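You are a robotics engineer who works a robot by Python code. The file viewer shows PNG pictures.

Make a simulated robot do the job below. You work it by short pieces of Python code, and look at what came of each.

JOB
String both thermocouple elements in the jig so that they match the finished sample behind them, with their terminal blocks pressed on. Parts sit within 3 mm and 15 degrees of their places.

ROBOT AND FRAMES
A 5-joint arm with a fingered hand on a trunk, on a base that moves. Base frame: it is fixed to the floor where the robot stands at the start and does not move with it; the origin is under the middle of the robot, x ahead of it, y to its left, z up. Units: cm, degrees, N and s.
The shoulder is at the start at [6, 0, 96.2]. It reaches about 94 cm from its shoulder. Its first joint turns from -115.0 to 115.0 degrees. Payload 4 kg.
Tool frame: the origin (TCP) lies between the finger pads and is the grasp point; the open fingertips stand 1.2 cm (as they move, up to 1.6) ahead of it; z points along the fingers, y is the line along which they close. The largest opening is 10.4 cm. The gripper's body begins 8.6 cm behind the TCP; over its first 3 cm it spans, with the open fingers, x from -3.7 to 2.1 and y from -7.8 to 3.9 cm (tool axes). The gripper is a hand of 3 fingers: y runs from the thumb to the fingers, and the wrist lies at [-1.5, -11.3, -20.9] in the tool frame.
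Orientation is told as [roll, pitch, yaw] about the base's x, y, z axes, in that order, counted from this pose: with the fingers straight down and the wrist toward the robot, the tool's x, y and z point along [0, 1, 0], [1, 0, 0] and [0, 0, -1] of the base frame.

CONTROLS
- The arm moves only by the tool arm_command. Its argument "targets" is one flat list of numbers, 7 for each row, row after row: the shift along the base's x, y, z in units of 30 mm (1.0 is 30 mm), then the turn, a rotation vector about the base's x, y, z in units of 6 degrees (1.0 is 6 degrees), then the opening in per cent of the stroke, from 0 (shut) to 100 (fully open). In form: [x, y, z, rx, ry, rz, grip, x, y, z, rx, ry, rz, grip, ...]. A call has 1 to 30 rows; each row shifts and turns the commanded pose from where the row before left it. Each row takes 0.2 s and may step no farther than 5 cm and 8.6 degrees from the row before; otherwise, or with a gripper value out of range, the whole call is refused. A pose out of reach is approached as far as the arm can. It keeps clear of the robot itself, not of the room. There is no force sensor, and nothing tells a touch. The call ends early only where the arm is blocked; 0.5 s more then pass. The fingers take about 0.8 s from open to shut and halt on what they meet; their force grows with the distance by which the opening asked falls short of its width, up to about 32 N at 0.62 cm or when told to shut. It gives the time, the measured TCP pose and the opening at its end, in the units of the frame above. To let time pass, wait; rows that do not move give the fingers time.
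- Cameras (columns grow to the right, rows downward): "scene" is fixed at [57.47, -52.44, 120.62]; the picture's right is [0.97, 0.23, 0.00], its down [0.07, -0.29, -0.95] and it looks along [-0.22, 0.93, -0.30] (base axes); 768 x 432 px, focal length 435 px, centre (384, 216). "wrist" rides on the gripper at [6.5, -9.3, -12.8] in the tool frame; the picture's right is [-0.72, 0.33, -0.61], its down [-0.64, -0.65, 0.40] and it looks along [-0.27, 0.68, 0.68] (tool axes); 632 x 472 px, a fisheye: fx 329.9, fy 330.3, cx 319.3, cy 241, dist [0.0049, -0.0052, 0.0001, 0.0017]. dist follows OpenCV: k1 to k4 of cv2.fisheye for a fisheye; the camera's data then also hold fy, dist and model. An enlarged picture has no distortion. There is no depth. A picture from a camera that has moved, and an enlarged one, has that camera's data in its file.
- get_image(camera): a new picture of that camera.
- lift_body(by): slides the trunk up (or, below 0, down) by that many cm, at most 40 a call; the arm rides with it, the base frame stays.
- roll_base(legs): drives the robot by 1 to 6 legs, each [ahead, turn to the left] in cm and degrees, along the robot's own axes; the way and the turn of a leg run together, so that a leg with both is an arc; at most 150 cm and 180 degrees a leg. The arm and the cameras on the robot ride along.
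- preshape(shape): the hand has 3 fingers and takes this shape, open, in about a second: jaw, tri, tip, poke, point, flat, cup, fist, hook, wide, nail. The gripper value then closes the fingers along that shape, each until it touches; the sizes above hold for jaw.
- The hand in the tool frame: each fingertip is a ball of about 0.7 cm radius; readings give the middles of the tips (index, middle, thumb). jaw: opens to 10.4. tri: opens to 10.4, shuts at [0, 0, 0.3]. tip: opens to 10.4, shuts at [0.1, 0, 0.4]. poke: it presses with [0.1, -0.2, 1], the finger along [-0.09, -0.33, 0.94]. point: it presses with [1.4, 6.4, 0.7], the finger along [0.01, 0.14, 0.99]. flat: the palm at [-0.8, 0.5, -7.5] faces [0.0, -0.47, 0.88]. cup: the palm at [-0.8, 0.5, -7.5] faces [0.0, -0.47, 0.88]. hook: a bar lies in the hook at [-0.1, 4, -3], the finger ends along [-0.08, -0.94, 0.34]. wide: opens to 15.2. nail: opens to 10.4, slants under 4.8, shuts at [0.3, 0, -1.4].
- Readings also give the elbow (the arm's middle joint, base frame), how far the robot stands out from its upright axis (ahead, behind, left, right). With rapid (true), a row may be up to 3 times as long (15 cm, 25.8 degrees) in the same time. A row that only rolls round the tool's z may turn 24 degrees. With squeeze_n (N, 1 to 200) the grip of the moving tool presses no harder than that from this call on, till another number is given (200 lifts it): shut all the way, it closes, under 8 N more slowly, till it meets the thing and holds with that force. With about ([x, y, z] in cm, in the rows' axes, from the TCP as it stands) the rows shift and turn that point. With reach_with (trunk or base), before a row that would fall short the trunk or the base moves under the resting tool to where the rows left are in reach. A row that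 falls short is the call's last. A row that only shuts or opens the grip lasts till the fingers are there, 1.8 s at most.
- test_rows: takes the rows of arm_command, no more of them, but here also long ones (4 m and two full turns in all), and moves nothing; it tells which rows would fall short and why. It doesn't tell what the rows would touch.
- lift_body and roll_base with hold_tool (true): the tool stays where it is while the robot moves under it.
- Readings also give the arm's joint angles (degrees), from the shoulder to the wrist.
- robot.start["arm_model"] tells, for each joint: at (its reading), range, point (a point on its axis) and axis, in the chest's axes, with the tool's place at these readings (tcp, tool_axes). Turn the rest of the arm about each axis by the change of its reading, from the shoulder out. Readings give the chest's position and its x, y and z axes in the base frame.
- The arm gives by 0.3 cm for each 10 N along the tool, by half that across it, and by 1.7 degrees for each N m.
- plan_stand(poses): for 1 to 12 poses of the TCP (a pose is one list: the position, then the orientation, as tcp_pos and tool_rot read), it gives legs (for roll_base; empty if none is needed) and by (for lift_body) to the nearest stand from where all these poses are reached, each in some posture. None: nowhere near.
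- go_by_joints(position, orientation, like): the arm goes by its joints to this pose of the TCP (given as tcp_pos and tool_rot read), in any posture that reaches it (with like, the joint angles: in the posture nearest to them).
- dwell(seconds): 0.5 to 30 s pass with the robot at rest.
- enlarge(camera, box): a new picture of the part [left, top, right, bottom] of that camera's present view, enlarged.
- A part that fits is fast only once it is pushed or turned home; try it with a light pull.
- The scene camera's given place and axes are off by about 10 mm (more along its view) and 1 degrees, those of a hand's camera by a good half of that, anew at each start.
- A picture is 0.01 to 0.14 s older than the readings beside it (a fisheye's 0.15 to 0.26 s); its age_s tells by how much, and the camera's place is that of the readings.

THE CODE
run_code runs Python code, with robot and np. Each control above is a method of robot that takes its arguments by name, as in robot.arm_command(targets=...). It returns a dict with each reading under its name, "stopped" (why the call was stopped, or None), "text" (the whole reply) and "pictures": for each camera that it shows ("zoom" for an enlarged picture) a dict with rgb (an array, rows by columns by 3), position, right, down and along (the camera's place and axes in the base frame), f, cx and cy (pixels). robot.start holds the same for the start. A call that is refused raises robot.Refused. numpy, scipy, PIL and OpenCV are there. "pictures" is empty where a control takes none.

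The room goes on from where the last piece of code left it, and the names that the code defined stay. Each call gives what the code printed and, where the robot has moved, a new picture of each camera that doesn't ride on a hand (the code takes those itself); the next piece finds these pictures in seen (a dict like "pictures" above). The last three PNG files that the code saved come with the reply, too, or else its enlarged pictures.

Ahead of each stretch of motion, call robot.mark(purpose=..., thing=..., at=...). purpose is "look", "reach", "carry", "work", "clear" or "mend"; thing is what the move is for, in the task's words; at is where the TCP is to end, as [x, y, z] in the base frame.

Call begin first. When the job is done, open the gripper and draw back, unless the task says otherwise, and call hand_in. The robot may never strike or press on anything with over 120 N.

Request:
begin()

```text
The code runs in /workdir/runs/start0.
clock: 0.0
tcp_pos: [22.84, 47.52, 120.3]
tool_rot: [0.0, 0.0, 68.8]
finger_gap: 10.38
shape: jaw
fingertips: [[0.57, 5.8, 0.34], [-1.04, 5.9, 0.32], [-0.05, -5.94, 0.25]]
joint angles: [-68.8, 2.5, 0.0, 75.1, 0.0, 65.4, 0.1]
elbow: [8.08, 4.78, 129.87]
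trunk travel left (down, up): [-47.5, 51.5]
robot x, y, heading: [0.02, 0.11, 0.1]
stands out: [28.6, 28.6, 54.6, 32.6]
chest position: [0.08, 0.05, 96.22]
chest axes: [[1.0, 0.0, 0.0], [0.0, 1.0, -0.0002], [0.0, 0.0002, 1.0]]
at 0 s; pictures: scene
```

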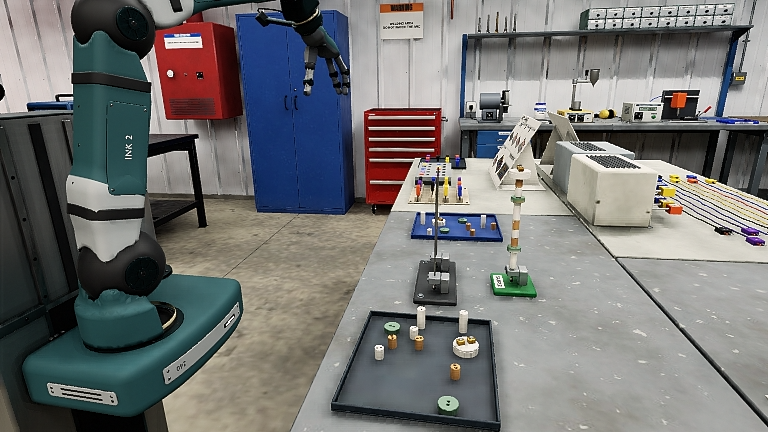

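```python
from PIL import Image
import json
print({k:v for k,v in robot.start.items() if k not in('pictures','text')})
p=robot.start['pictures']['scene']
print({k:v for k,v in p.items() if k!='rgb'})
def zoom(cam,box,name=None):
    r=robot.enlarge(camera=cam,box=box)
    z=r['pictures']['zoom']
    if name: Image.fromarray(z['rgb']).save(name)
    return z
z1=zoom('scene',[400,150,560,310],'a.png')
z2=zoom('scene',[330,290,510,432],'b.png')
z3=zoom('scene',[400,190,520,250],'c.png')
print({k:v for k,v in z1.items() if k!='rgb'}, z1['rgb'].shape)
```

```text
{'stopped': None, 'clock': 0.0, 'tcp_pos': [22.84, 47.52, 120.3], 'tool_rot': [0.0, 0.0, 68.8], 'finger_gap': 10.38, 'shape': 'jaw', 'fingertips': [[0.57, 5.8, 0.34], [-1.04, 5.9, 0.32], [-0.05, -5.94, 0.25]], 'joint angles': [-68.8, 2.5, 0.0, 75.1, 0.0, 65.4, 0.1], 'elbow': [8.08, 4.78, 129.87], 'trunk travel left (down, up)': [-47.5, 51.5], 'robot x, y, heading': [0.02, 0.11, 0.1], 'stands out': [28.6, 28.6, 54.6, 32.6], 'chest position': [0.08, 0.05, 96.22], 'chest axes': [[1.0, 0.0, 0.0], [0.0, 1.0, -0.0002], [0.0, 0.0002, 1.0]], 'arm_model': {'at': [-68.84, 2.51, 0.0, 75.08, 0.0, 65.4, 0.07], 'range': [[-112.0, 112.0], [-18.0, 155.0], [0.0, 0.0], [2.0, 147.0], [0.0, 0.0], [-115.0, 115.0], [-172.0, 172.0]], 'point': [[6.0, -0.01, -9.99], [6.0, -0.02, 0.01], [6.16, 0.4, 10.18], [7.89, 4.85, 33.75], [11.6, 14.43, 39.84], [20.1, 36.4, 45.02], [21.62, 40.33, 39.43]], 'axis': [[0.0, 0.0002, -1.0], [-0.9326, 0.361, 0.0001], [0.0, 0.0, 0.0], [-0.9326, 0.361, 0.0001], [0.0, 0.0, 0.0], [-0.9326, 0.361, 0.0001], [0.2173, 0.5613, -0.7986]], 'slides': [False, False, False, False, False, False, False], 'tcp': [22.79, 47.53, 24.1], 'tool_axes': [[-0.9322, 0.3619, 0.0008], [0.3619, 0.9322, 0.0001], [-0.0007, 0.0004, -1.0]]}}
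{'position': array([ 57.47, -52.44, 120.62]), 'right': array([0.9732, 0.23  , 0.    ]), 'down': array([ 0.0695, -0.2941, -0.9532]), 'along': array([-0.2192,  0.9277, -0.3022]), 'f': 435.1, 'cx': 384.0, 'cy': 216.0, 'age_s': 0.056}
{'position': array([ 57.47, -52.44, 120.62]), 'right': array([0.9732, 0.23  , 0.    ]), 'down': array([ 0.0695, -0.2941, -0.9532]), 'along': array([-0.2192,  0.9277, -0.3022]), 'f': 1174.7, 'cx': 124.8, 'cy': 178.2, 'age_s': 0.056} (432, 768, 3)
at 0 s; pictures: a.png, b.png, c.png
```

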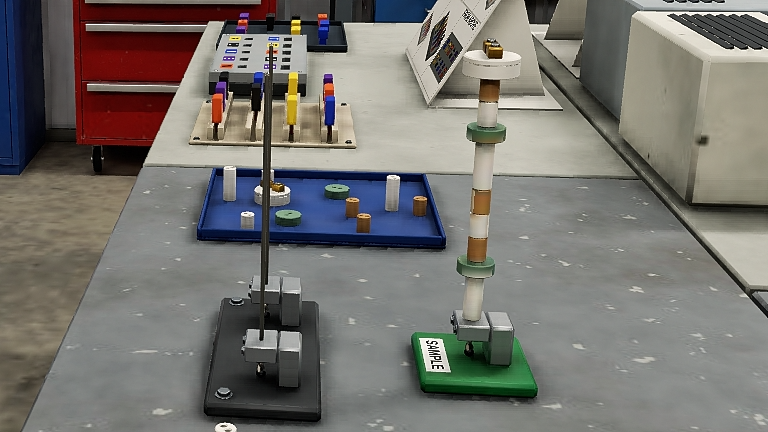

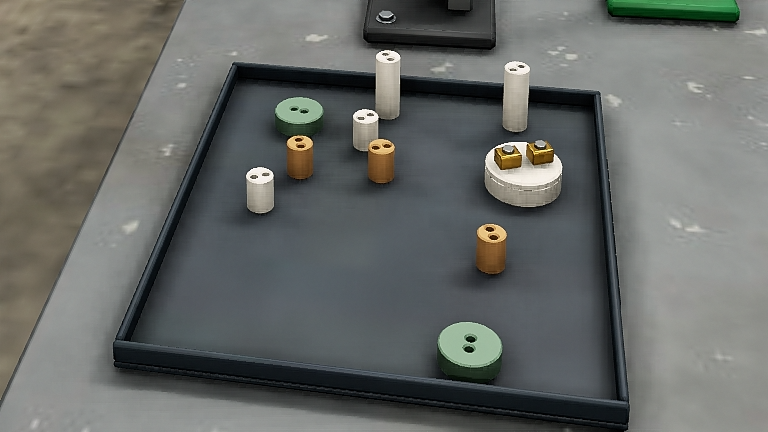

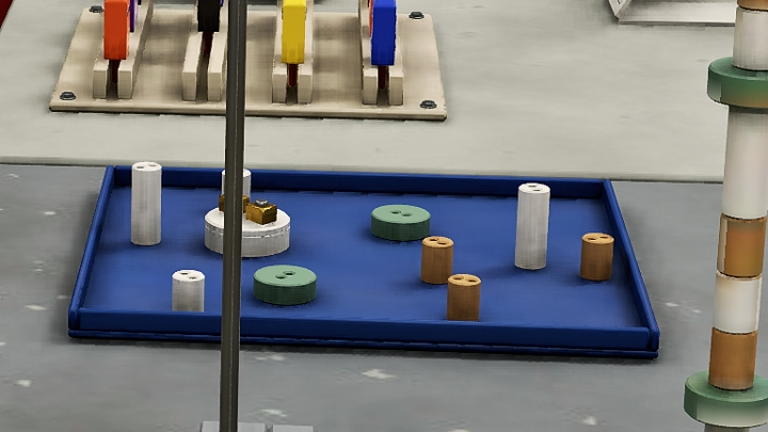

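```python
z1=zoom('scene',[470,160,570,232],'a.png')
z2=zoom('scene',[470,228,570,300],'b.png')
z3=zoom('scene',[385,236,485,308],'c.png')
```

```text
at 0 s; pictures: a.png, b.png, c.png
```

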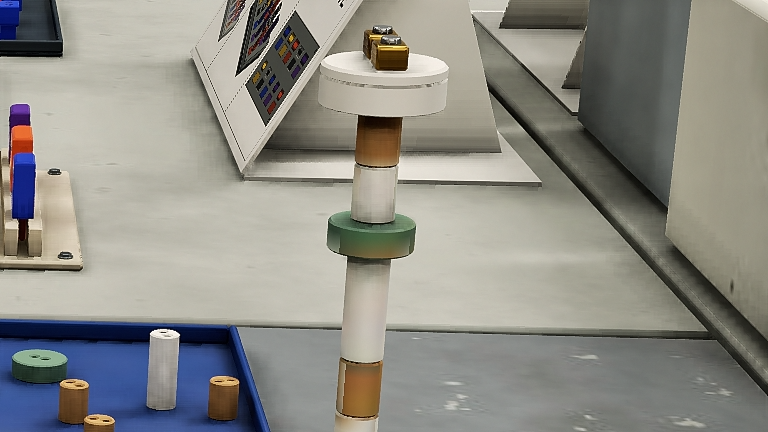

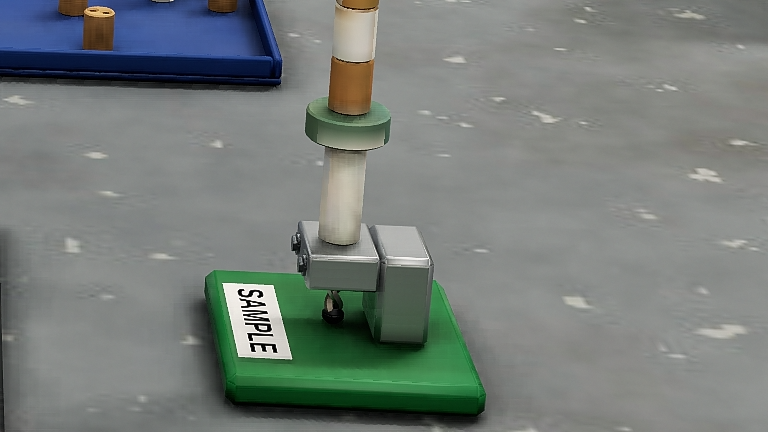

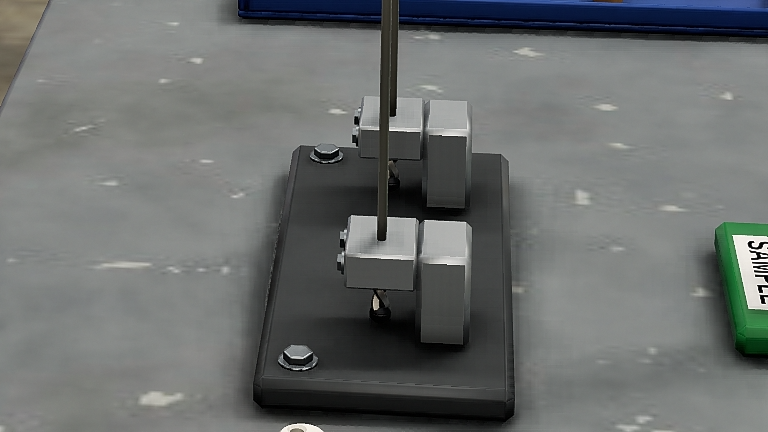

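```python
z1=zoom('scene',[385,155,485,227],'a.png')
r=robot.get_image(camera='wrist'); w=r['pictures']['wrist']; Image.fromarray(w['rgb']).save('b.png')
print({k:v for k,v in w.items() if k!='rgb'})
z3=zoom('scene',[250,0,400,100],'c.png')
```

```text
{'position': array([ 13.29,  41.22, 133.04]), 'right': array([0.789 , 0.0457, 0.6126]), 'down': array([ 0.3621, -0.8402, -0.4038]), 'along': array([ 0.4962,  0.5404, -0.6795]), 'f': 329.9, 'cx': 319.3, 'cy': 241.0, 'fy': 330.3, 'dist': array([ 0.0049, -0.0052,  0.0001,  0.0017]), 'model': 'fisheye', 'age_s': 0.19}
at 0 s; pictures: a.png, b.png, c.png
```

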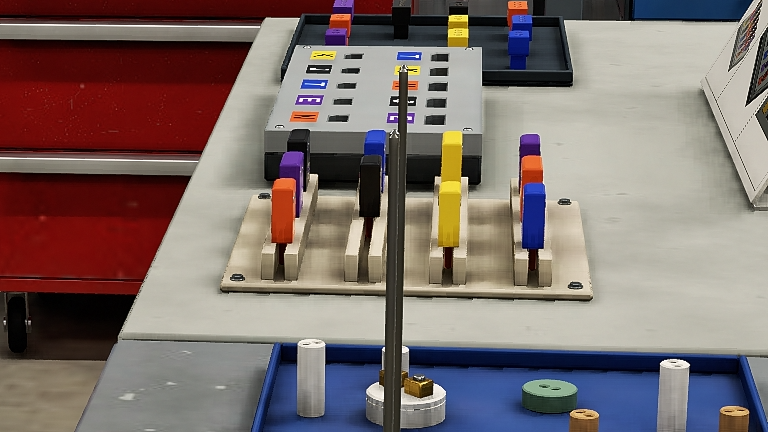

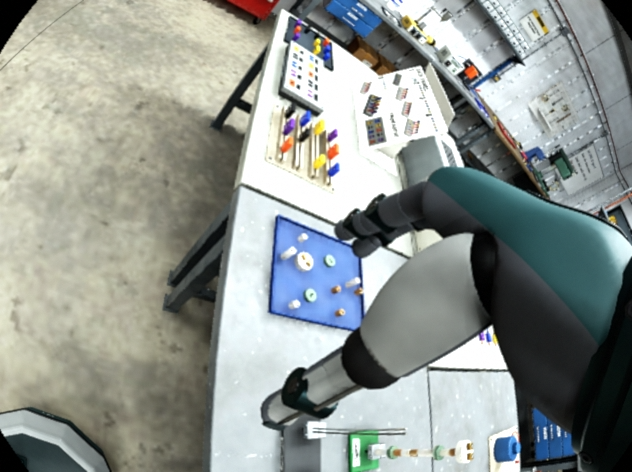

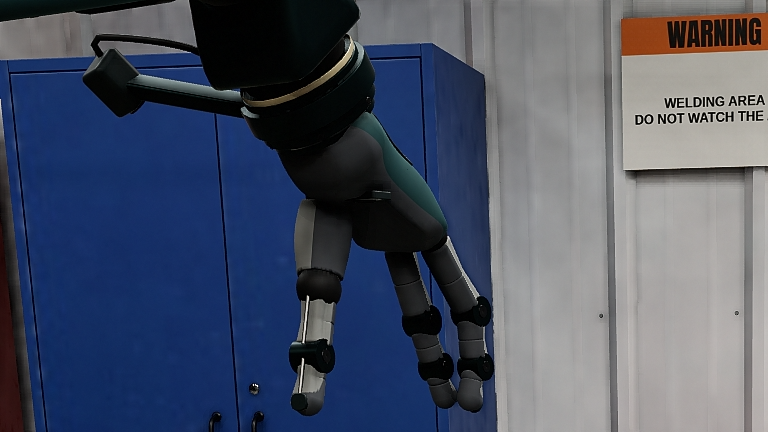

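```python
import time
def ray(p,u,v):
    if p.get('model')=='fisheye':
        import cv2
        K=np.array([[p['f'],0,p['cx']],[0,p['fy'],p['cy']],[0,0,1]])
        xy=cv2.fisheye.undistortPoints(np.array([[[u,v]]],float),K,np.array(p['dist'],float))[0,0]
        x,y=xy
    else:
        x=(u-p['cx'])/p['f']; y=(v-p['cy'])/p.get('fy',p['f'])
    d=p['right']*x+p['down']*y+p['along']
    return np.array(p['position'],float), d/np.linalg.norm(d)
def onz(p,u,v,z):
    o,d=ray(p,u,v); return o+d*(z-o[2])/d[2]
def tri(rays):
    A=np.zeros((3,3));b=np.zeros(3)
    for o,d in rays:
        M=np.eye(3)-np.outer(d,d);A+=M;b+=M@o
    X=np.linalg.solve(A,b)
    return X,[round(float(np.linalg.norm(np.cross(X-o,d))),3) for o,d in rays]
def proj(p,X):
    X=np.asarray(X,float)-p['position']
    x,y,z=X@p['right'],X@p['down'],X@p['along']
    if p.get('model')=='fisheye':
        r=np.hypot(x,y);th=np.arctan2(r,z);k=p['dist']
        td=th*(1+k[0]*th**2+k[1]*th**4+k[2]*th**6+k[3]*th**8)
        return np.array([p['cx']+p['f']*td*x/r,p['cy']+p['fy']*td*y/r])
    return np.array([p['cx']+p['f']*x/z,p['cy']+p.get('fy',p['f'])*y/z])
def meta(z): return {k:v for k,v in z.items() if k!='rgb'}
w0=w
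wa=zoom('wrist',[262,208,382,338],'a.png');print(meta(wa),wa['rgb'].shape)
wb=zoom('wrist',[290,390,420,472],'b.png');print(meta(wb))
wc=zoom('wrist',[380,400,490,472],'c.png');print(meta(wc))
```

```text
{'position': array([ 13.29,  41.22, 133.04]), 'right': array([0.789 , 0.0457, 0.6126]), 'down': array([ 0.3621, -0.8402, -0.4038]), 'along': array([ 0.4962,  0.5404, -0.6795]), 'f': 1551.1, 'cx': 302.3, 'cy': 157.1, 'age_s': 0.19} (632, 632, 3)
{'position': array([ 13.29,  41.22, 133.04]), 'right': array([0.789 , 0.0457, 0.6126]), 'down': array([ 0.3621, -0.8402, -0.4038]), 'along': array([ 0.4962,  0.5404, -0.6795]), 'f': 1294.2, 'cx': 138.0, 'cy': -564.2, 'age_s': 0.19}
{'position': array([ 13.29,  41.22, 133.04]), 'right': array([0.789 , 0.0457, 0.6126]), 'down': array([ 0.3621, -0.8402, -0.4038]), 'along': array([ 0.4962,  0.5404, -0.6795]), 'f': 1260.8, 'cx': -254.7, 'cy': -616.4, 'age_s': 0.19}
at 0 s; pictures: a.png, b.png, c.png
```

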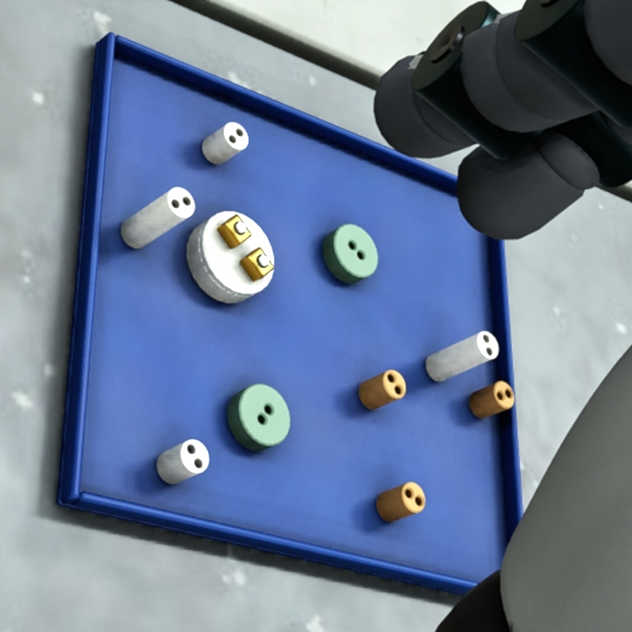

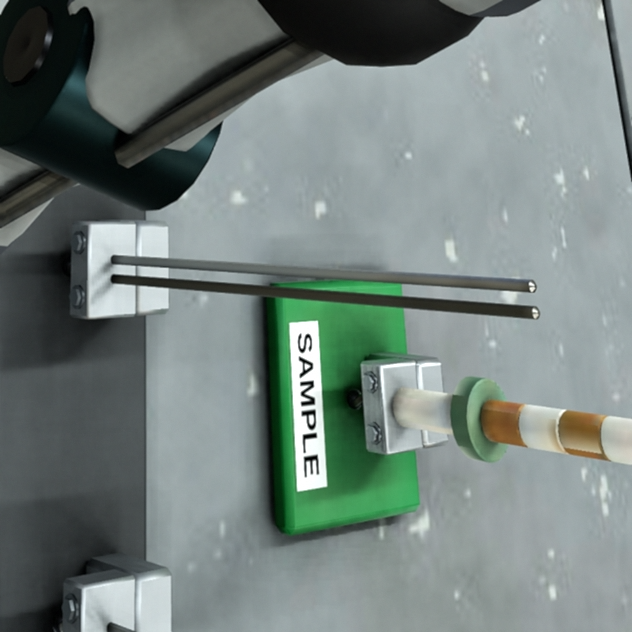

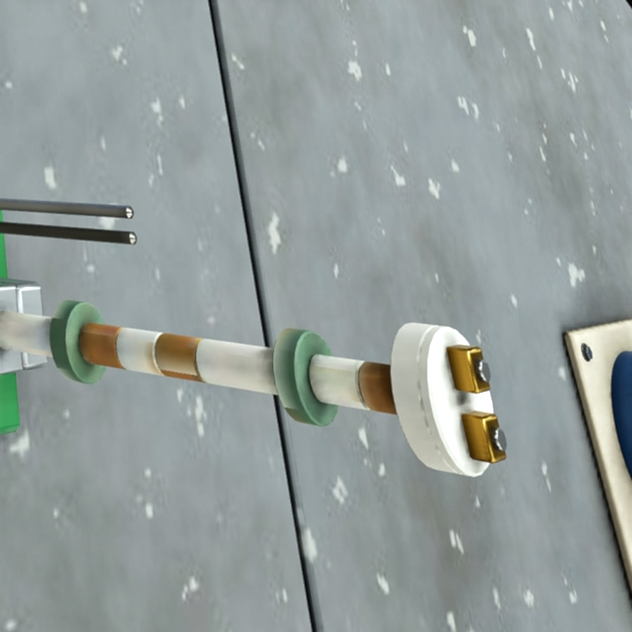

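```python
sA=zoom('scene',[400,190,520,250])
sB=zoom('scene',[385,155,485,227])
sC=zoom('scene',[385,236,485,308])
sD=zoom('scene',[470,160,570,232])
sE=zoom('scene',[470,228,570,300])
sF=zoom('scene',[330,290,510,432])
pairs={'Lw1':((146,166),(181,203)),'Sw1':((188,274),(195,456)),'G1':((285,273),(265,413)),'G2':((401,212),(356,250)),
'O1':((437,241),(394,384)),'O2':((464,279),(413,496)),'O3':((597,238),(504,395)),'Lw2':((534,188),(487,346)),'Sw2':((237,173),(236,136))}
for k,(a,b) in pairs.items():
    X,e=tri([ray(sA,*a),ray(wa,*b)]);print(k,X.round(2),e)
print('far tip',tri([ray(sB,403,66),ray(wb,534,300)]))
print('far base',tri([ray(sC,393,110),ray(wb,114,269)]))
print('near base',tri([ray(sC,382,236),ray(wb,110,632)]))
print('sample base',tri([ray(sE,340,238),ray(wb,404,409)]))
print('sample top',tri([ray(sD,386,35),ray(wc,490,405)]))
```

```text
Lw1 [41.26 74.45 82.88] [2.037, 2.037]
Sw1 [44.55 64.6  80.89] [1.862, 1.862]
G1 [48.47 67.91 80.17] [1.836, 1.836]
G2 [52.98 77.65 80.46] [1.886, 1.886]
O1 [54.92 70.96 81.28] [1.81, 1.81]
O2 [56.29 65.95 81.21] [1.736, 1.736]
O3 [61.91 72.53 81.47] [1.745, 1.745]
Lw2 [58.97 73.52 83.36] [1.767, 1.767]
Sw2 [44.93 80.37 81.08] [2.051, 2.051]
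far tip (array([ 48.46820218,  40.64286671, 103.76583559]), [1.548, 1.548])
far base (array([49.09394941, 40.67035588, 83.00279062]), [1.521, 1.521])
near base (array([49.98109766, 29.72653771, 82.75803923]), [1.431, 1.431])
sample base (array([65.40310699, 36.22786802, 83.33274617]), [1.295, 1.295])
sample top (array([ 64.71755911,  36.36700375, 105.23091367]), [1.255, 1.255])
at 0 s; pictures: 017_zoom.png, 018_zoom.png, 019_zoom.png
```

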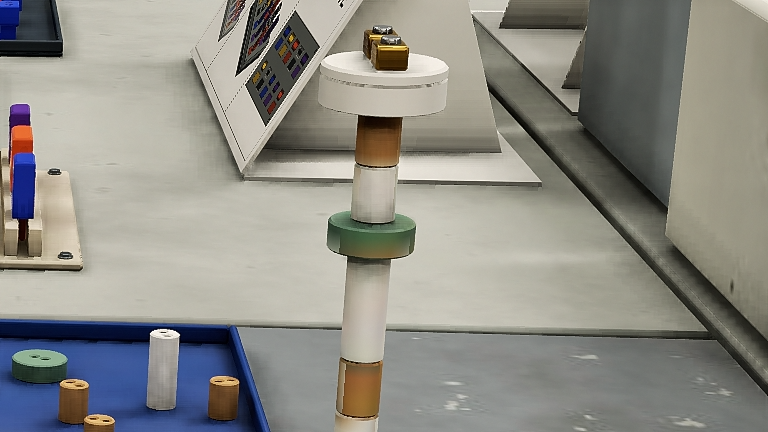

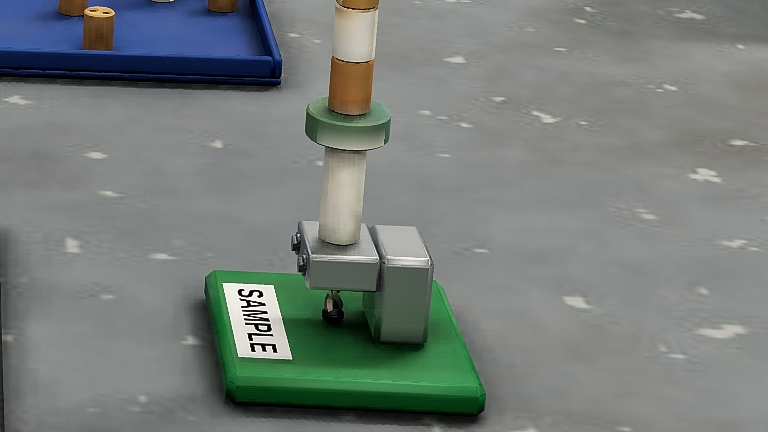

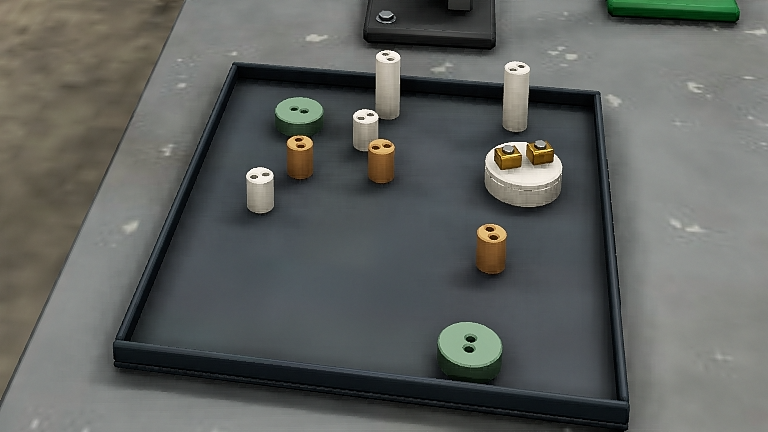

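```python
b1=zoom('wrist',[274,222,340,288],'a.png')
b2=zoom('wrist',[280,272,346,338],'b.png')
b3=zoom('wrist',[312,256,378,322],'c.png')
print(meta(b1),meta(b2),meta(b3))
```

```text
{'position': array([ 13.29,  41.22, 133.04]), 'right': array([0.789 , 0.0457, 0.6126]), 'down': array([ 0.3621, -0.8402, -0.4038]), 'along': array([ 0.4962,  0.5404, -0.6795]), 'f': 2357.6, 'cx': 404.8, 'cy': 214.2, 'age_s': 0.19} {'position': array([ 13.29,  41.22, 133.04]), 'right': array([0.789 , 0.0457, 0.6126]), 'down': array([ 0.3621, -0.8402, -0.4038]), 'along': array([ 0.4962,  0.5404, -0.6795]), 'f': 2357.6, 'cx': 362.7, 'cy': -153.4, 'age_s': 0.19} {'position': array([ 13.29,  41.22, 133.04]), 'right': array([0.789 , 0.0457, 0.6126]), 'down': array([ 0.3621, -0.8402, -0.4038]), 'along': array([ 0.4962,  0.5404, -0.6795]), 'f': 2357.6, 'cx': 126.2, 'cy': -36.0, 'age_s': 0.19}
at 0 s; pictures: a.png, b.png, c.png
```

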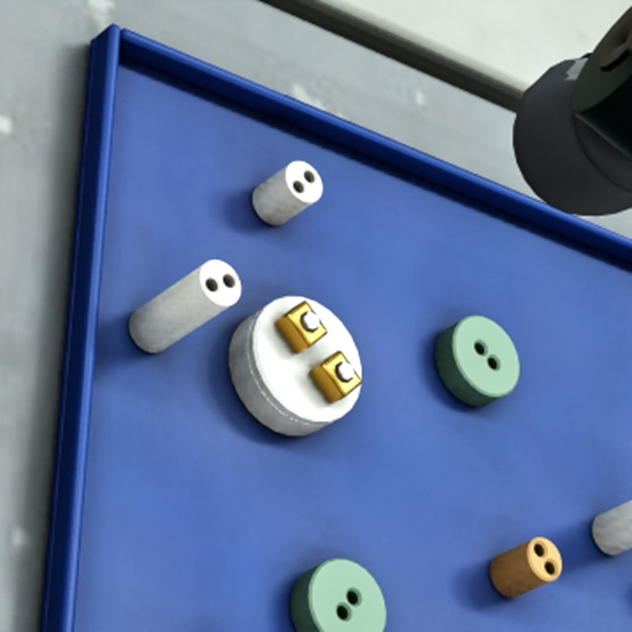

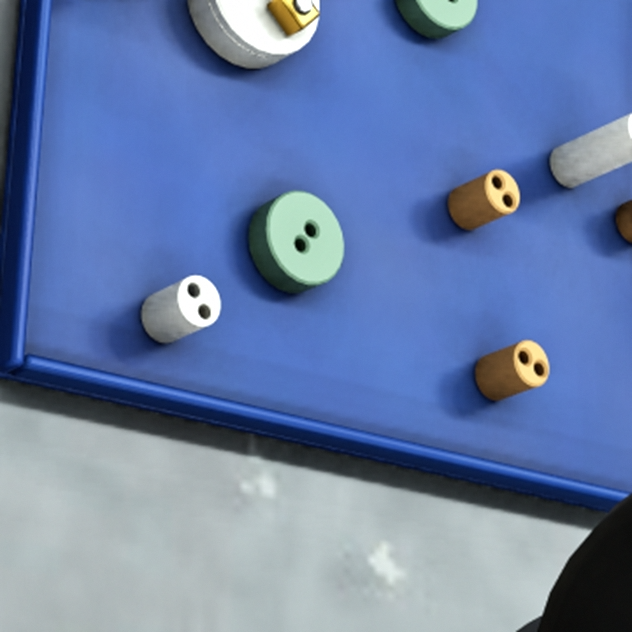

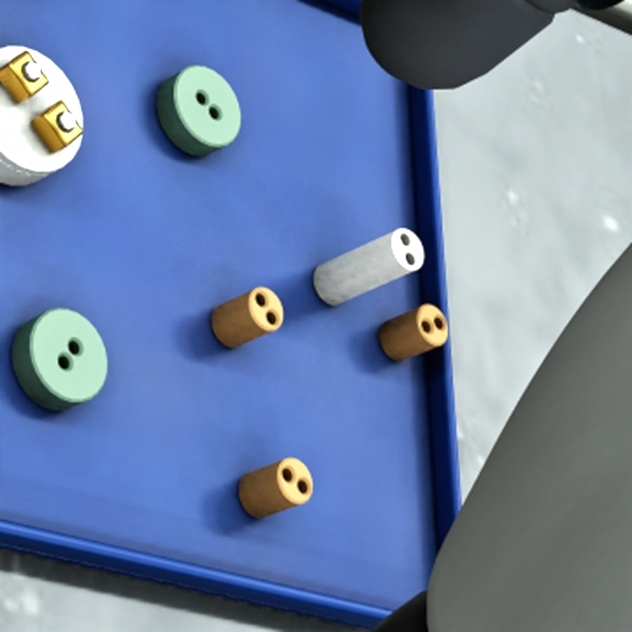

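```python
d1=zoom('scene',[362,298,490,370],'a.png')
d2=zoom('scene',[390,350,518,422],'b.png')
d3=zoom('scene',[270,36,398,108],'c.png')
print(meta(d1),meta(d2),meta(d3))
```

```text
{'position': array([ 57.47, -52.44, 120.62]), 'right': array([0.9732, 0.23  , 0.    ]), 'down': array([ 0.0695, -0.2941, -0.9532]), 'along': array([-0.2192,  0.9277, -0.3022]), 'f': 2610.4, 'cx': 132.0, 'cy': -492.0, 'age_s': 0.056} {'position': array([ 57.47, -52.44, 120.62]), 'right': array([0.9732, 0.23  , 0.    ]), 'down': array([ 0.0695, -0.2941, -0.9532]), 'along': array([-0.2192,  0.9277, -0.3022]), 'f': 2610.4, 'cx': -36.0, 'cy': -804.0, 'age_s': 0.056} {'position': array([ 57.47, -52.44, 120.62]), 'right': array([0.9732, 0.23  , 0.    ]), 'down': array([ 0.0695, -0.2941, -0.9532]), 'along': array([-0.2192,  0.9277, -0.3022]), 'f': 2610.4, 'cx': 684.0, 'cy': 1080.0, 'age_s': 0.056}
at 0 s; pictures: a.png, b.png, c.png
```

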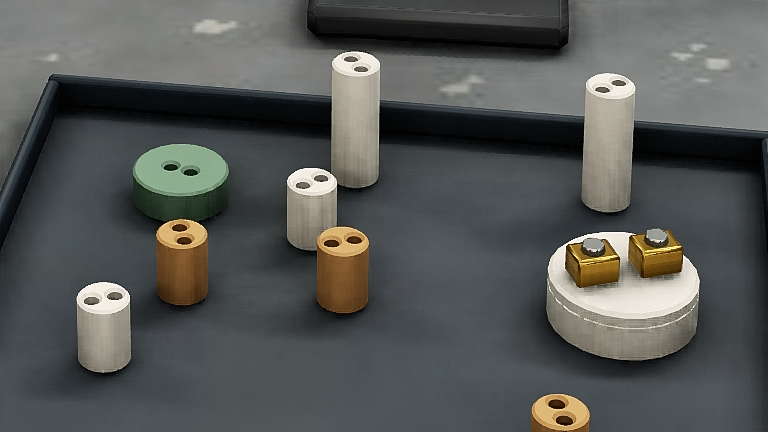

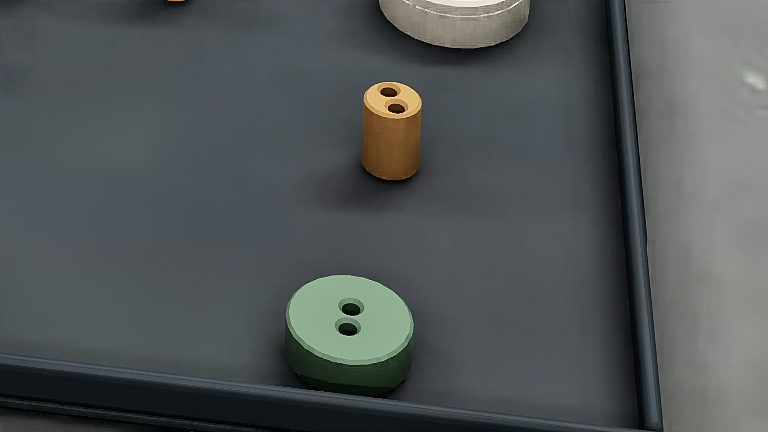

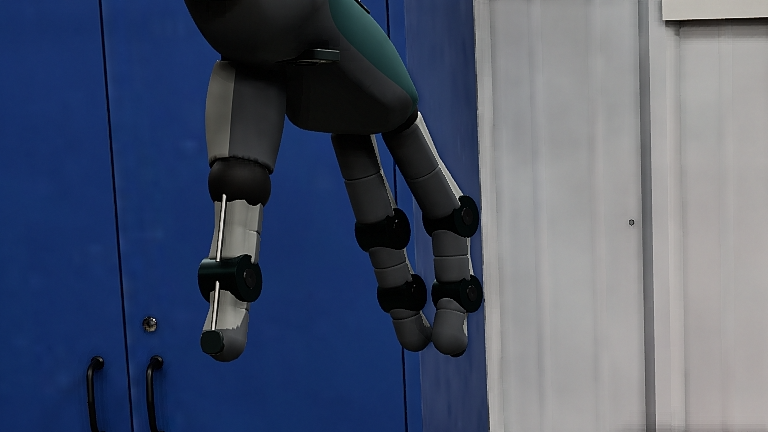

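```python
from scipy.spatial.transform import Rotation as Rot
from scipy.optimize import least_squares
import cv2
np.set_printoptions(suppress=True,precision=3,linewidth=150)
R0=np.array([[0,1,0],[1,0,0],[0,0,-1.]]).T
def Rtool(rpy): return Rot.from_euler('xyz',rpy,degrees=True).as_matrix()@R0
def corr(p,c):
    # c: rotvec (deg) and shift (cm) in the camera's own axes
    M=np.array([p['right'],p['down'],p['along']]).T
    U,_,Vt=np.linalg.svd(M);M=U@Vt
    M2=M@Rot.from_rotvec(np.radians(c[:3])).as_matrix()
    q={k:v for k,v in p.items() if k!='rgb'}
    q['position']=np.array(p['position'])+M@c[3:6];q['right'],q['down'],q['along']=M2.T
    return q
st=robot.start
Rt=Rtool(st['tool_rot']);T=np.array(st['tcp_pos'])
tips=[T+Rt@np.array(f) for f in st['fingertips']]
print([proj(d3,t) for t in tips],[proj(w0,t) for t in tips],[proj(b1,t) for t in tips])
cor=[(sA,a,wa,b) for a,b in pairs.values()]+[(sB,(403,66),wb,(534,300)),(sC,(393,110),wb,(114,269)),(sC,(382,236),wb,(110,632)),(sE,(340,238),wb,(404,409)),(sD,(386,35),wc,(490,405))]
def res(x,out=False):
    cs,cw=x[:6],x[6:12];r=[];P=[]
    for pa,a,pb,b in cor:
        r1=ray(corr(pa,cs),*a);r2=ray(corr(pb,cw),*b)
        n=np.cross(r1[1],r2[1]);n/=np.linalg.norm(n)
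        r.append((r1[0]-r2[0])@n/0.08);P.append(tri([r1,r2])[0])
    P=np.array(P)
    zs=P[[1,4,5,6,8],2];r+=list((zs-zs.mean())/0.08)
    r+=[(P[0,2]-P[7,2])/.08,(P[2,2]-P[3,2])/.08,(P[10,2]-P[11,2])/.15,(P[10,2]-P[12,2])/.15]
    r+=list((P[9,:2]-P[10,:2])/.15)+list((P[12,:2]-P[13,:2])/.2)
    for t,uv in zip(tips,[(413,334),(450,338),(228,343)]):
        r+=list((proj(corr(d3,cs),t)-uv)/5)
    r+=list((proj(corr(w0,cw),tips[0])-(346,228))/3)+list((proj(corr(w0,cw),tips[1])-(363,245))/3)+list((proj(corr(w0,cw),tips[2])-(276,412))/4)
    r+=list(cs[:3]/0.8)+list(cs[3:]/1.0)+list(cw[:3]/0.5)+list(cw[3:]/0.5)
    return (np.array(r),P) if out else np.array(r)
s=least_squares(res,np.zeros(12));print(s.x);r_,P=res(s.x,True);print(r_.round(1));print(P)
CS,CW=s.x[:6],s.x[6:]
```

```text
[array([488.421, 269.591]), array([521.462, 269.198]), array([301.601, 268.733])] [array([339.878, 229.877]), array([357.872, 244.953]), array([272.025, 410.221])] [array([552.1  , 134.677]), array([681.712, 242.543]), array([  31.45, 1548.98])]
[ 0.597  0.835  1.16   0.761 -1.396  0.334 -0.31  -0.022 -0.35  -0.269 -0.125 -0.2  ]
[ 0.6  0.2 -0.3 -0.5  0.  -0.1  0.3 -0.5  0.4 -0.8 -0.4  0.9 -0.2  0.3  0.3  0.1 -0.4  0.2 -0.1  0.4 -0.4  1.2  0.1 -0.4 -0.2  0.1 -0.2  0.6  0.2
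 -0.3 -0.7 -0.3 -0.5 -0.6  0.8 -0.4  0.1  0.5 -0.8  0.7  1.   1.5  0.8 -1.4  0.3 -0.6 -0.  -0.7 -0.5 -0.2 -0.4]
[[ 42.368  74.588  84.192]
 [ 45.503  64.662  82.273]
 [ 49.488  68.026  81.407]
 [ 54.218  77.967  81.437]
 [ 56.092  71.212  82.262]
 [ 57.399  66.141  82.216]
 [ 63.208  72.87   82.265]
 [ 60.297  73.916  84.161]
 [ 46.126  80.61   82.244]
 [ 49.714  40.788 104.691]
 [ 49.772  40.816  84.413]
 [ 50.504  29.962  84.225]
 [ 66.166  36.223  84.401]
 [ 66.137  36.264 105.985]]
at 0 s; pictures: none, as the robot has not moved
```

```python
ZF=80.3
H={'L':3.9,'S':1.95,'O':1.95,'G':1.1,'T':2.3}
obs={'bL1':(b1,(212,285),(228,281)),'bS2':(b1,(298,187),(310,177)),'bT':(b1,(312,322),(346,372)),'bG2':(b1,(480,348),(493,363)),
'bS1':(b2,(194,290),(205,312)),'bG1':(b2,(301,244),(311,230)),'bO1':(b2,(498,182),(508,201)),'bO2':(b2,(524,357),(539,369)),
'bL2':(b3,(405,240),(410,259)),'bO3':(b3,(426,326),(439,323)),
'dL1':(d1,(351,59),(361,69)),'dL2':(d1,(602,90),(619,83)),'dG1':(d1,(171,167),(191,172)),'dS1':(d1,(303,185),(321,178)),'dS2':(d1,(92,301),(115,296)),
'dO1':(d1,(180,228),(184,241)),'dO2':(d1,(331,243),(354,240)),'dT':(d1,(594,244),(657,235)),'dO3':(d2,(389,92),(396,108)),'dG2':(d2,(351,308),(348,328))}
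parts={}
for k,(p,a,b) in obs.items():
    q=corr(p,CW if k[0]=='b' else CS);z=ZF+H[k[1]]
    A,B=onz(q,*a,z),onz(q,*b,z);d=B-A
    ang=np.degrees(np.arctan2(d[1],d[0]))%180
    parts[k]=dict(p=(A+B)/2,ang=ang)
    print(k,((A+B)/2).round(2),'ang %.1f sp %.2f'%(ang,np.linalg.norm(d)))
q=corr(wb,CW)
A,B=onz(q,532,287,104.7),onz(q,535,313,104.7);print(A,B,np.degrees(np.arctan2(*(B-A)[1::-1]))%180,np.linalg.norm(B-A))
A,B=onz(q,114,259,84.4),onz(q,114,279,84.4);print(A,B,np.degrees(np.arctan2(*(B-A)[1::-1]))%180,np.linalg.norm(B-A))
print('near tip',onz(corr(sB,CS),393,130,104.7))
q=corr(sF,CS)
for uv in [(236,63),(598,92),(627,405),(114,343)]: print('dark tray',onz(q,*uv,81.3))
q=corr(wa,CW)
for uv in [(108,36),(70,497),(505,590)]: print('blue tray',onz(q,*uv,81.3))
q=corr(p0:=robot.start['pictures']['scene'],CS)
for uv in [(291,431),(391,210),(340,320)]: print('edge',onz(q,*uv,80))
q=corr(w0,CW)
for uv in [(235,187),(222,300),(211,460)]: print('edge',onz(q,*uv,80))
for uv in [(168,305),(215,125),(205,295)]: print('feet',onz(q,*uv,0))
```

```text
bL1 [42.37 74.62 84.2 ] ang 33.7 sp 0.60
bS2 [46.14 80.62 82.25] ang 53.5 sp 0.68
bT [47.3  75.13 82.6 ] ang 139.0 sp 1.79
bG2 [54.23 77.98 81.4 ] ang 148.7 sp 0.65
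bS1 [45.52 64.67 82.25] ang 129.2 sp 0.66
bG1 [49.48 67.98 81.4 ] ang 59.0 sp 0.62
bO1 [56.14 71.23 82.25] ang 129.8 sp 0.65
bO2 [57.39 66.09 82.25] ang 160.4 sp 0.63
bL2 [60.26 73.94 84.2 ] ang 109.2 sp 0.63
bO3 [63.23 72.92 82.25] ang 26.1 sp 0.66
dL1 [49.59 15.87 84.2 ] ang 124.4 sp 0.64
dL2 [56.86 15.92 84.2 ] ang 46.8 sp 0.67
dG1 [44.79 13.84 81.4 ] ang 165.8 sp 0.64
dS1 [48.81 12.53 82.25] ang 45.8 sp 0.63
dS2 [44.3   5.92 82.25] ang 31.6 sp 0.63
dO1 [45.73  9.23 82.25] ang 110.8 sp 0.64
dO2 [50.05  9.71 82.25] ang 23.8 sp 0.64
dT [57.52 10.68 82.6 ] ang 24.6 sp 1.79
dO3 [56.22  3.4  82.25] ang 108.7 sp 0.63
dG2 [55.7  -3.34 81.4 ] ang 88.3 sp 0.64
[ 49.617  41.095 104.7  ] [ 49.643  40.47  104.7  ] 92.34178914595527 0.6254080712511965
[49.735 41.145 84.4  ] [49.786 40.479 84.4  ] 94.37871750989048 0.6676249095349818
near tip [ 50.448  29.815 104.7  ]
dark tray [39.901 18.595 81.3  ]
dark tray [61.491 19.206 81.3  ]
dark tray [62.213 -5.548 81.3  ]
dark tray [40.469 -6.165 81.3  ]
blue tray [39.304 83.53  81.3  ]
blue tray [40.584 61.861 81.3  ]
blue tray [63.986 63.54  81.3  ]
edge [ 36.553 -10.543  80.   ]
edge [29.502 89.44  80.   ]
edge [34.424 16.428 80.   ]
edge [28.573 86.578 80.   ]
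edge [31.137 61.627 80.   ]
edge [33.122 33.889 80.   ]
feet [35.403 82.399  0.   ]
feet [ 29.219 191.626   0.   ]
feet [50.345 92.084  0.   ]
at 0 s; pictures: none, as the robot has not moved
```

```python
e1=zoom('scene',[0,100,400,432],'a.png')
e2=zoom('wrist',[0,150,320,472],'b.png')
q=corr(p0,CS)
for z in (78,82,86):
  print(z,[onz(q,*uv,z).round(1) for uv in [(22,358),(125,395),(240,282),(170,272),(112,335)]])
print('shoulder',proj(q,[6,0,96.2]),proj(q,[6,0,86.2]),proj(q,[0,0,80]))
print('black table feet',onz(q,202,228,0),'cabinet',onz(q,258,211,0))
print(meta(e2))
```

```text
78 [array([-16.3,  -2.3,  78. ]), array([ 8.3, -6.9, 78. ]), array([ 5.1, 31.7, 78. ]), array([-15.1,  33.7,  78. ]), array([-6.7,  6.7, 78. ])]
82 [array([-9.5, -6.8, 82. ]), array([ 12.8, -10.9,  82. ]), array([ 9.9, 24.1, 82. ]), array([-8.4, 25.9, 82. ]), array([-0.8,  1.4, 82. ])]
86 [array([ -2.7, -11.3,  86. ]), array([ 17.4, -15. ,  86. ]), array([14.8, 16.5, 86. ]), array([-1.7, 18.1, 86. ]), array([ 5.1, -3.9, 86. ])]
shoulder [124.052 262.981] [135.967 321.065] [111.685 350.595]
black table feet [-181.075  275.216    0.   ] cabinet [-157.138  333.886    0.   ]
{'position': array([ 13.29,  41.22, 133.04]), 'right': array([0.789, 0.046, 0.613]), 'down': array([ 0.362, -0.84 , -0.404]), 'along': array([ 0.496,  0.54 , -0.679]), 'f': 245.4, 'cx': 526.1, 'cy': 105.6, 'age_s': 0.19}
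at 0 s; pictures: a.png, b.png
```

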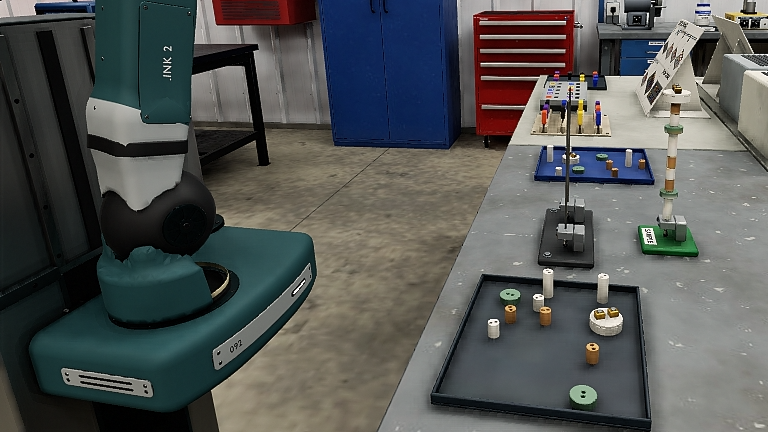

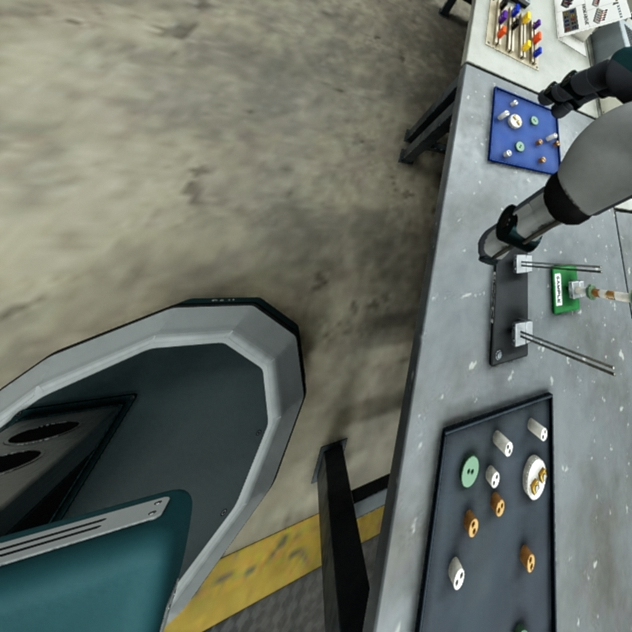

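```python
q=corr(e2,CW)
for uv in [(312,483),(321,447),(347,437),(400,161),(406,132),(225,555),(385,505),(240,612)]: print('floor',uv,onz(q,*uv,0).round(1))
for z in (15,25,35):
  print(z,[onz(q,*uv,z).round(0)[:2] for uv in [(0,385),(50,350),(185,298),(260,296),(298,328),(305,390),(275,480),(222,558)]])
print([onz(q,*uv,80).round(1) for uv in [(365,632),(410,360),(463,65)]])
print([onz(q,*uv,82).round(1) for uv in [(190,492),(180,590)]])
for k in ['dL1','dG2','dO2']: print(proj(corr(w0,CW),parts[k]['p']))
print(proj(corr(w0,CW),[50.4,29.8,104.7]))
try:
    e3=zoom('wrist',[250,440,420,560],'a.png');print(meta(e3))
except Exception as ex: print(ex)
try:
    print(robot.test_rows(targets=[0,0,0,0,0,0,100])['text'])
except Exception as ex: print(ex)
```

```text
floor (312, 483) [ 40.  -17.4   0. ]
floor (321, 447) [ 39.3 -10.5   0. ]
floor (347, 437) [46.1 -9.9  0. ]
floor (400, 161) [34.4 80.3  0. ]
floor (406, 132) [32.6 95.7  0. ]
floor (225, 555) [ 25.2 -24.7   0. ]
floor (385, 505) [ 63.5 -27.3   0. ]
floor (240, 612) [ 32.9 -34.6   0. ]
15 [array([-24.,  16.]), array([-22.,  20.]), array([-7., 29.]), array([ 8., 29.]), array([20., 21.]), array([28.,  7.]), array([28., -8.]), array([ 23., -17.])]
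25 [array([-21.,  18.]), array([-19.,  22.]), array([-5., 30.]), array([ 8., 30.]), array([19., 23.]), array([26., 10.]), array([27., -4.]), array([ 23., -13.])]
35 [array([-18.,  20.]), array([-16.,  24.]), array([-4., 31.]), array([ 9., 31.]), array([19., 24.]), array([25., 13.]), array([26.,  0.]), array([22., -8.])]
[array([33.8,  5.4, 80. ]), array([32.2, 27.3, 80. ]), array([29.1, 86.6, 80. ])]
[array([12.8, 20.7, 82. ]), array([15.3, 14.9, 82. ])]
[304.777 557.777]
[317.357 622.981]
[298.814 580.985]
[407.974 508.035]
560 is not a number from 0 to 472
every row is in reach
fingertips at the last pose, as now bent (base frame): [[24.3, 53.2, 120.0], [25.9, 52.7, 119.9], [20.6, 42.1, 120.1]]
at 0 s; pictures: scene
```

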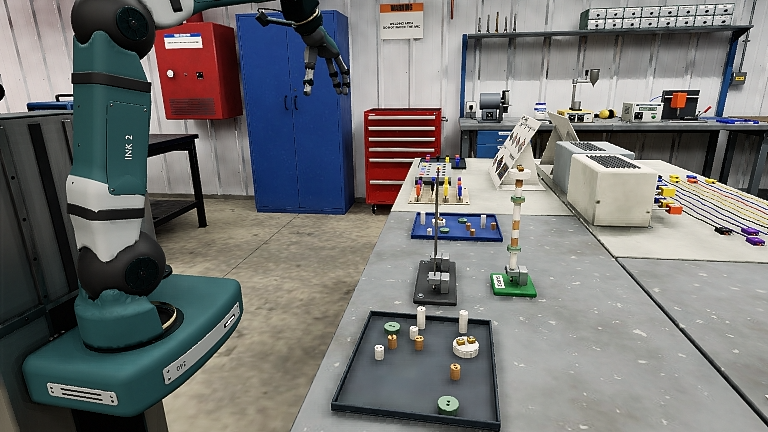

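```python
q=corr(sA,CS)
blue=[onz(q,*uv,81.3)[:2] for uv in [(110,168),(608,180),(655,333),(72,312)]];print(blue)
dark=[np.array(v) for v in [(39.9,18.6),(61.5,19.2),(62.2,-5.55),(40.47,-6.17)]]
WA=np.array([50.42,29.85,104.7]);WB=np.array([49.65,40.8,104.7]);SM=np.array([66.15,36.25,106]);WANG=93.3
RAD={'L':.7,'S':.7,'O':.7,'G':1.45,'T':2.1};HC={'L':2.6,'S':1.3,'O':1.3,'G':.85,'T':.95}
ORDER='LGOSOLGSOT'
def wrap(a,m=360): return (a+m/2)%m-m/2
def aim(base,P):
    x,y,h=base;S=np.array([x+6*np.cos(np.radians(h)),y+6*np.sin(np.radians(h))])
    d=np.asarray(P)[:2]-S;r=np.hypot(*d)
    psi=np.degrees(np.arctan2(d[1],d[0])-np.arcsin(1.3/r))
    return psi,r,wrap(h-psi),S
def segd(P,A,B):
    t=np.clip((P-A)@(B-A)/((B-A)@(B-A)),0,1);return np.linalg.norm(P-A-t*(B-A))
def fclear(k,psi,other):
    P=parts[k]['p'][:2];u=np.array([np.cos(np.radians(psi)),np.sin(np.radians(psi))]);v=np.array([-u[1],u[0]])
    g=RAD[k[1]]+0.5+0.7;hc=HC[k[1]];m=9
    for xx,sg in((.83,1),(-.87,1),(.23,-1)):
        for dz,out,r in((0,0,.78),(1.2,.7,.9),(2.5,1.5,1.2)):
            c=P+v*xx+u*sg*(g+out);z=hc+dz
            if other=='rim':
                tr=blue if k[0]=='b' else dark
                dh=min(segd(c,tr[i],tr[(i+1)%4]) for i in range(4))-.3;top=1.2
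            else:
                dh=np.linalg.norm(c-parts[other]['p'][:2])-RAD[other[1]];top=H[other[1]]
            m=min(m,np.hypot(max(dh,0),max(z-top,0))-r)
    return m
def aclear(P,psi,r):
    u=np.array([np.cos(np.radians(psi)),np.sin(np.radians(psi))]);v=np.array([-u[1],u[0]]);P=P[:2];m=99
    for O in (WA,WB,SM):
        m=min(m,segd(O[:2],P-1.3*v,P-1.3*v-u*r)-5.5-2.1,np.linalg.norm(O[:2]-(P-9.3*u+6.7*v))-3-2.1)
    return m
PS=np.arange(-70,71,2.)
FC={k:{o:np.array([fclear(k,a,o) for a in PS]) for o in [o for o in parts if o[0]==k[0] and o!=k]+['rim']} for k in parts}
for k in parts:
    a=np.min(list(FC[k].values()),0);ac=np.array([aclear(parts[k]['p'],a_,60) for a_ in PS])
    print(k,'%4.0f'%wrap(WANG-parts[k]['ang'],180),''.join('#' if x<0.25 else '.' for x in a),'arm',PS[ac>2.5].min(),PS[ac>2.5].max(),[o for o in FC[k] if FC[k][o].min()<.25])
```

```text
[array([39.394, 83.566]), array([64.082, 85.469]), array([65.402, 63.081]), array([40.817, 61.552])]
bL1   60 .................###################.....####################.......... arm -70.0 70.0 ['bT']
bS2   40 #################...................................................... arm -70.0 70.0 ['bT']
bT  -46 ###........................#########################................... arm -70.0 70.0 ['bL1', 'bS2']
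bG2  -55 ....................................................................... arm -70.0 64.0 []
bS1  -36 ###########################.......................................##### arm -70.0 70.0 ['rim']
bG1   34 .......................................................#####........... arm -70.0 64.0 ['bS1']
bO1  -37 ..................................##################################### arm -70.0 56.0 ['bL2']
bO2  -67 ....................................................................... arm -70.0 46.0 []
bL2  -16 ..################################################..................... arm -70.0 52.0 ['bO3']
bO3   67 ####################################################################### arm -70.0 48.0 ['bL2', 'rim']
dL1  -31 ###.................................................................... arm -24.0 70.0 ['dS1']
dL2   46 ....................................................................... arm 0.0 70.0 []
dG1  -72 #################################################################...... arm -50.0 70.0 ['dL1', 'dS1', 'dO1']
dS1   48 #######################################..........###################### arm -40.0 70.0 ['dL1', 'dG1', 'dO2']
dS2   62 ..............................................######################### arm -70.0 70.0 ['dO1']
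dO1  -18 ##.......................#########.........##########.....############# arm -70.0 70.0 ['dS2', 'dO2']
dO2   70 ######################..........................................####### arm -64.0 70.0 ['dS1']
dT   69 #######.....#################################################......#### arm -44.0 70.0 ['dL2', 'rim']
dO3  -15 ....................................................................... arm -58.0 70.0 []
dG2    5 ##################################................##################### arm -64.0 70.0 ['rim']
at 0 s; pictures: none, as the robot has not moved
```

```python
import random
def track(s,tp):
    # s = distance along +y from the middle; sgn=+1 heads +y, -1 heads -y
    x0,y0,a0,Rr,sgn=tp;a=np.radians(a0)-s/Rr
    x=x0+Rr*(np.sin(np.radians(a0))-np.sin(a));y=y0+Rr*(np.cos(a)-np.cos(np.radians(a0)))
    return np.array([x,y,np.degrees(a)-(180 if sgn<0 else 0)])
LEGS=[np.array(v) for v in [(39.3,-10.5),(40,-17.4),(34.4,80.3),(33.8,87),(32.6,95.7)]]
def baseok(b):
    return (34.1-.058*b[1]-b[0]>=28) and min(np.linalg.norm(b[:2]-l) for l in LEGS)>=35.5 and b[1]>-25
SG=np.arange(-70,101,2.)
def tables(tp):
    B=[track(s,tp) for s in SG];ok=np.array([baseok(b) for b in B]);Tb={}
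    W={}
    for n,P in(('d',WA),('b',WB)):
        a=np.array([aim(b,P)[:3] for b in B]);W[n]=(a[:,0],ok&(a[:,1]>40)&(a[:,1]<75)&(abs(a[:,2])<107))
    for k in parts:
        a=np.array([aim(b,parts[k]['p'])[:3] for b in B])
        good=ok&(a[:,1]>38)&(a[:,1]<77)&(abs(a[:,2])<107)&np.array([aclear(parts[k]['p'],x[0],x[1])>2.5 for x in a])
        D=wrap(WANG-parts[k]['ang'],180);pw,gw=W[k[0]]
        M=(abs(pw[None,:]-a[:,0][:,None]-D)<1.5)&good[:,None]&gw[None,:]
        Tb[k]=(a[:,0],M)
    return Tb
best=[]
for sgn in(1,-1):
  for x0 in(-10,-7,-4,-1,2):
    for Rr in(90,120,160,220,400):
      for a0 in(88,93,98,103):
        tp=(x0,40,a0,Rr,sgn);Tb=tables(tp);n=[int(Tb[k][1].any(1).sum()) for k in parts]
        best.append((sum(x>0 for x in n),min(n),sum(n),tp,n))
best.sort(key=lambda t:t[:3],reverse=True)
for b in best[:12]:print(b)
```

```text
(17, 0, 249, (-4, 40, 98, 220, -1), [8, 13, 9, 6, 15, 22, 17, 2, 31, 0, 16, 0, 0, 17, 18, 19, 8, 2, 20, 26])
(17, 0, 248, (-4, 40, 103, 400, -1), [14, 22, 10, 6, 15, 23, 18, 1, 31, 0, 11, 0, 0, 19, 18, 14, 7, 1, 14, 24])
(17, 0, 245, (-10, 40, 103, 120, -1), [14, 21, 7, 2, 17, 31, 20, 4, 27, 2, 11, 0, 0, 20, 15, 14, 4, 0, 14, 22])
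(17, 0, 244, (-7, 40, 103, 120, -1), [10, 16, 9, 5, 18, 25, 21, 7, 35, 3, 11, 0, 0, 18, 14, 14, 3, 0, 14, 21])
(17, 0, 242, (-7, 40, 98, 160, -1), [7, 12, 7, 2, 15, 21, 17, 1, 30, 0, 16, 0, 0, 20, 18, 19, 9, 3, 20, 25])
(16, 0, 270, (-7, 40, 103, 160, -1), [19, 26, 9, 5, 16, 34, 19, 2, 33, 0, 12, 0, 0, 20, 17, 15, 5, 0, 15, 23])
(16, 0, 265, (-7, 40, 103, 220, -1), [20, 27, 9, 4, 15, 27, 18, 1, 32, 0, 12, 0, 0, 21, 18, 15, 7, 0, 15, 24])
(16, 0, 262, (-10, 40, 103, 160, -1), [23, 30, 8, 3, 15, 32, 18, 1, 26, 0, 12, 0, 0, 20, 16, 15, 5, 0, 15, 23])
(16, 0, 256, (-10, 40, 98, 160, -1), [10, 16, 6, 1, 14, 26, 15, 0, 29, 0, 17, 0, 0, 23, 19, 21, 9, 3, 21, 26])
(16, 0, 256, (-1, 40, 98, 400, -1), [16, 22, 10, 7, 14, 25, 17, 1, 32, 0, 15, 0, 0, 14, 17, 17, 6, 0, 18, 25])
(16, 0, 255, (-4, 40, 103, 220, -1), [20, 26, 11, 6, 16, 29, 18, 2, 33, 0, 10, 0, 0, 17, 16, 12, 4, 0, 13, 22])
(15, 0, 256, (-7, 40, 98, 220, -1), [12, 18, 8, 3, 14, 27, 16, 0, 30, 0, 17, 0, 0, 19, 17, 20, 7, 0, 21, 27])
at 0 s; pictures: none, as the robot has not moved
```

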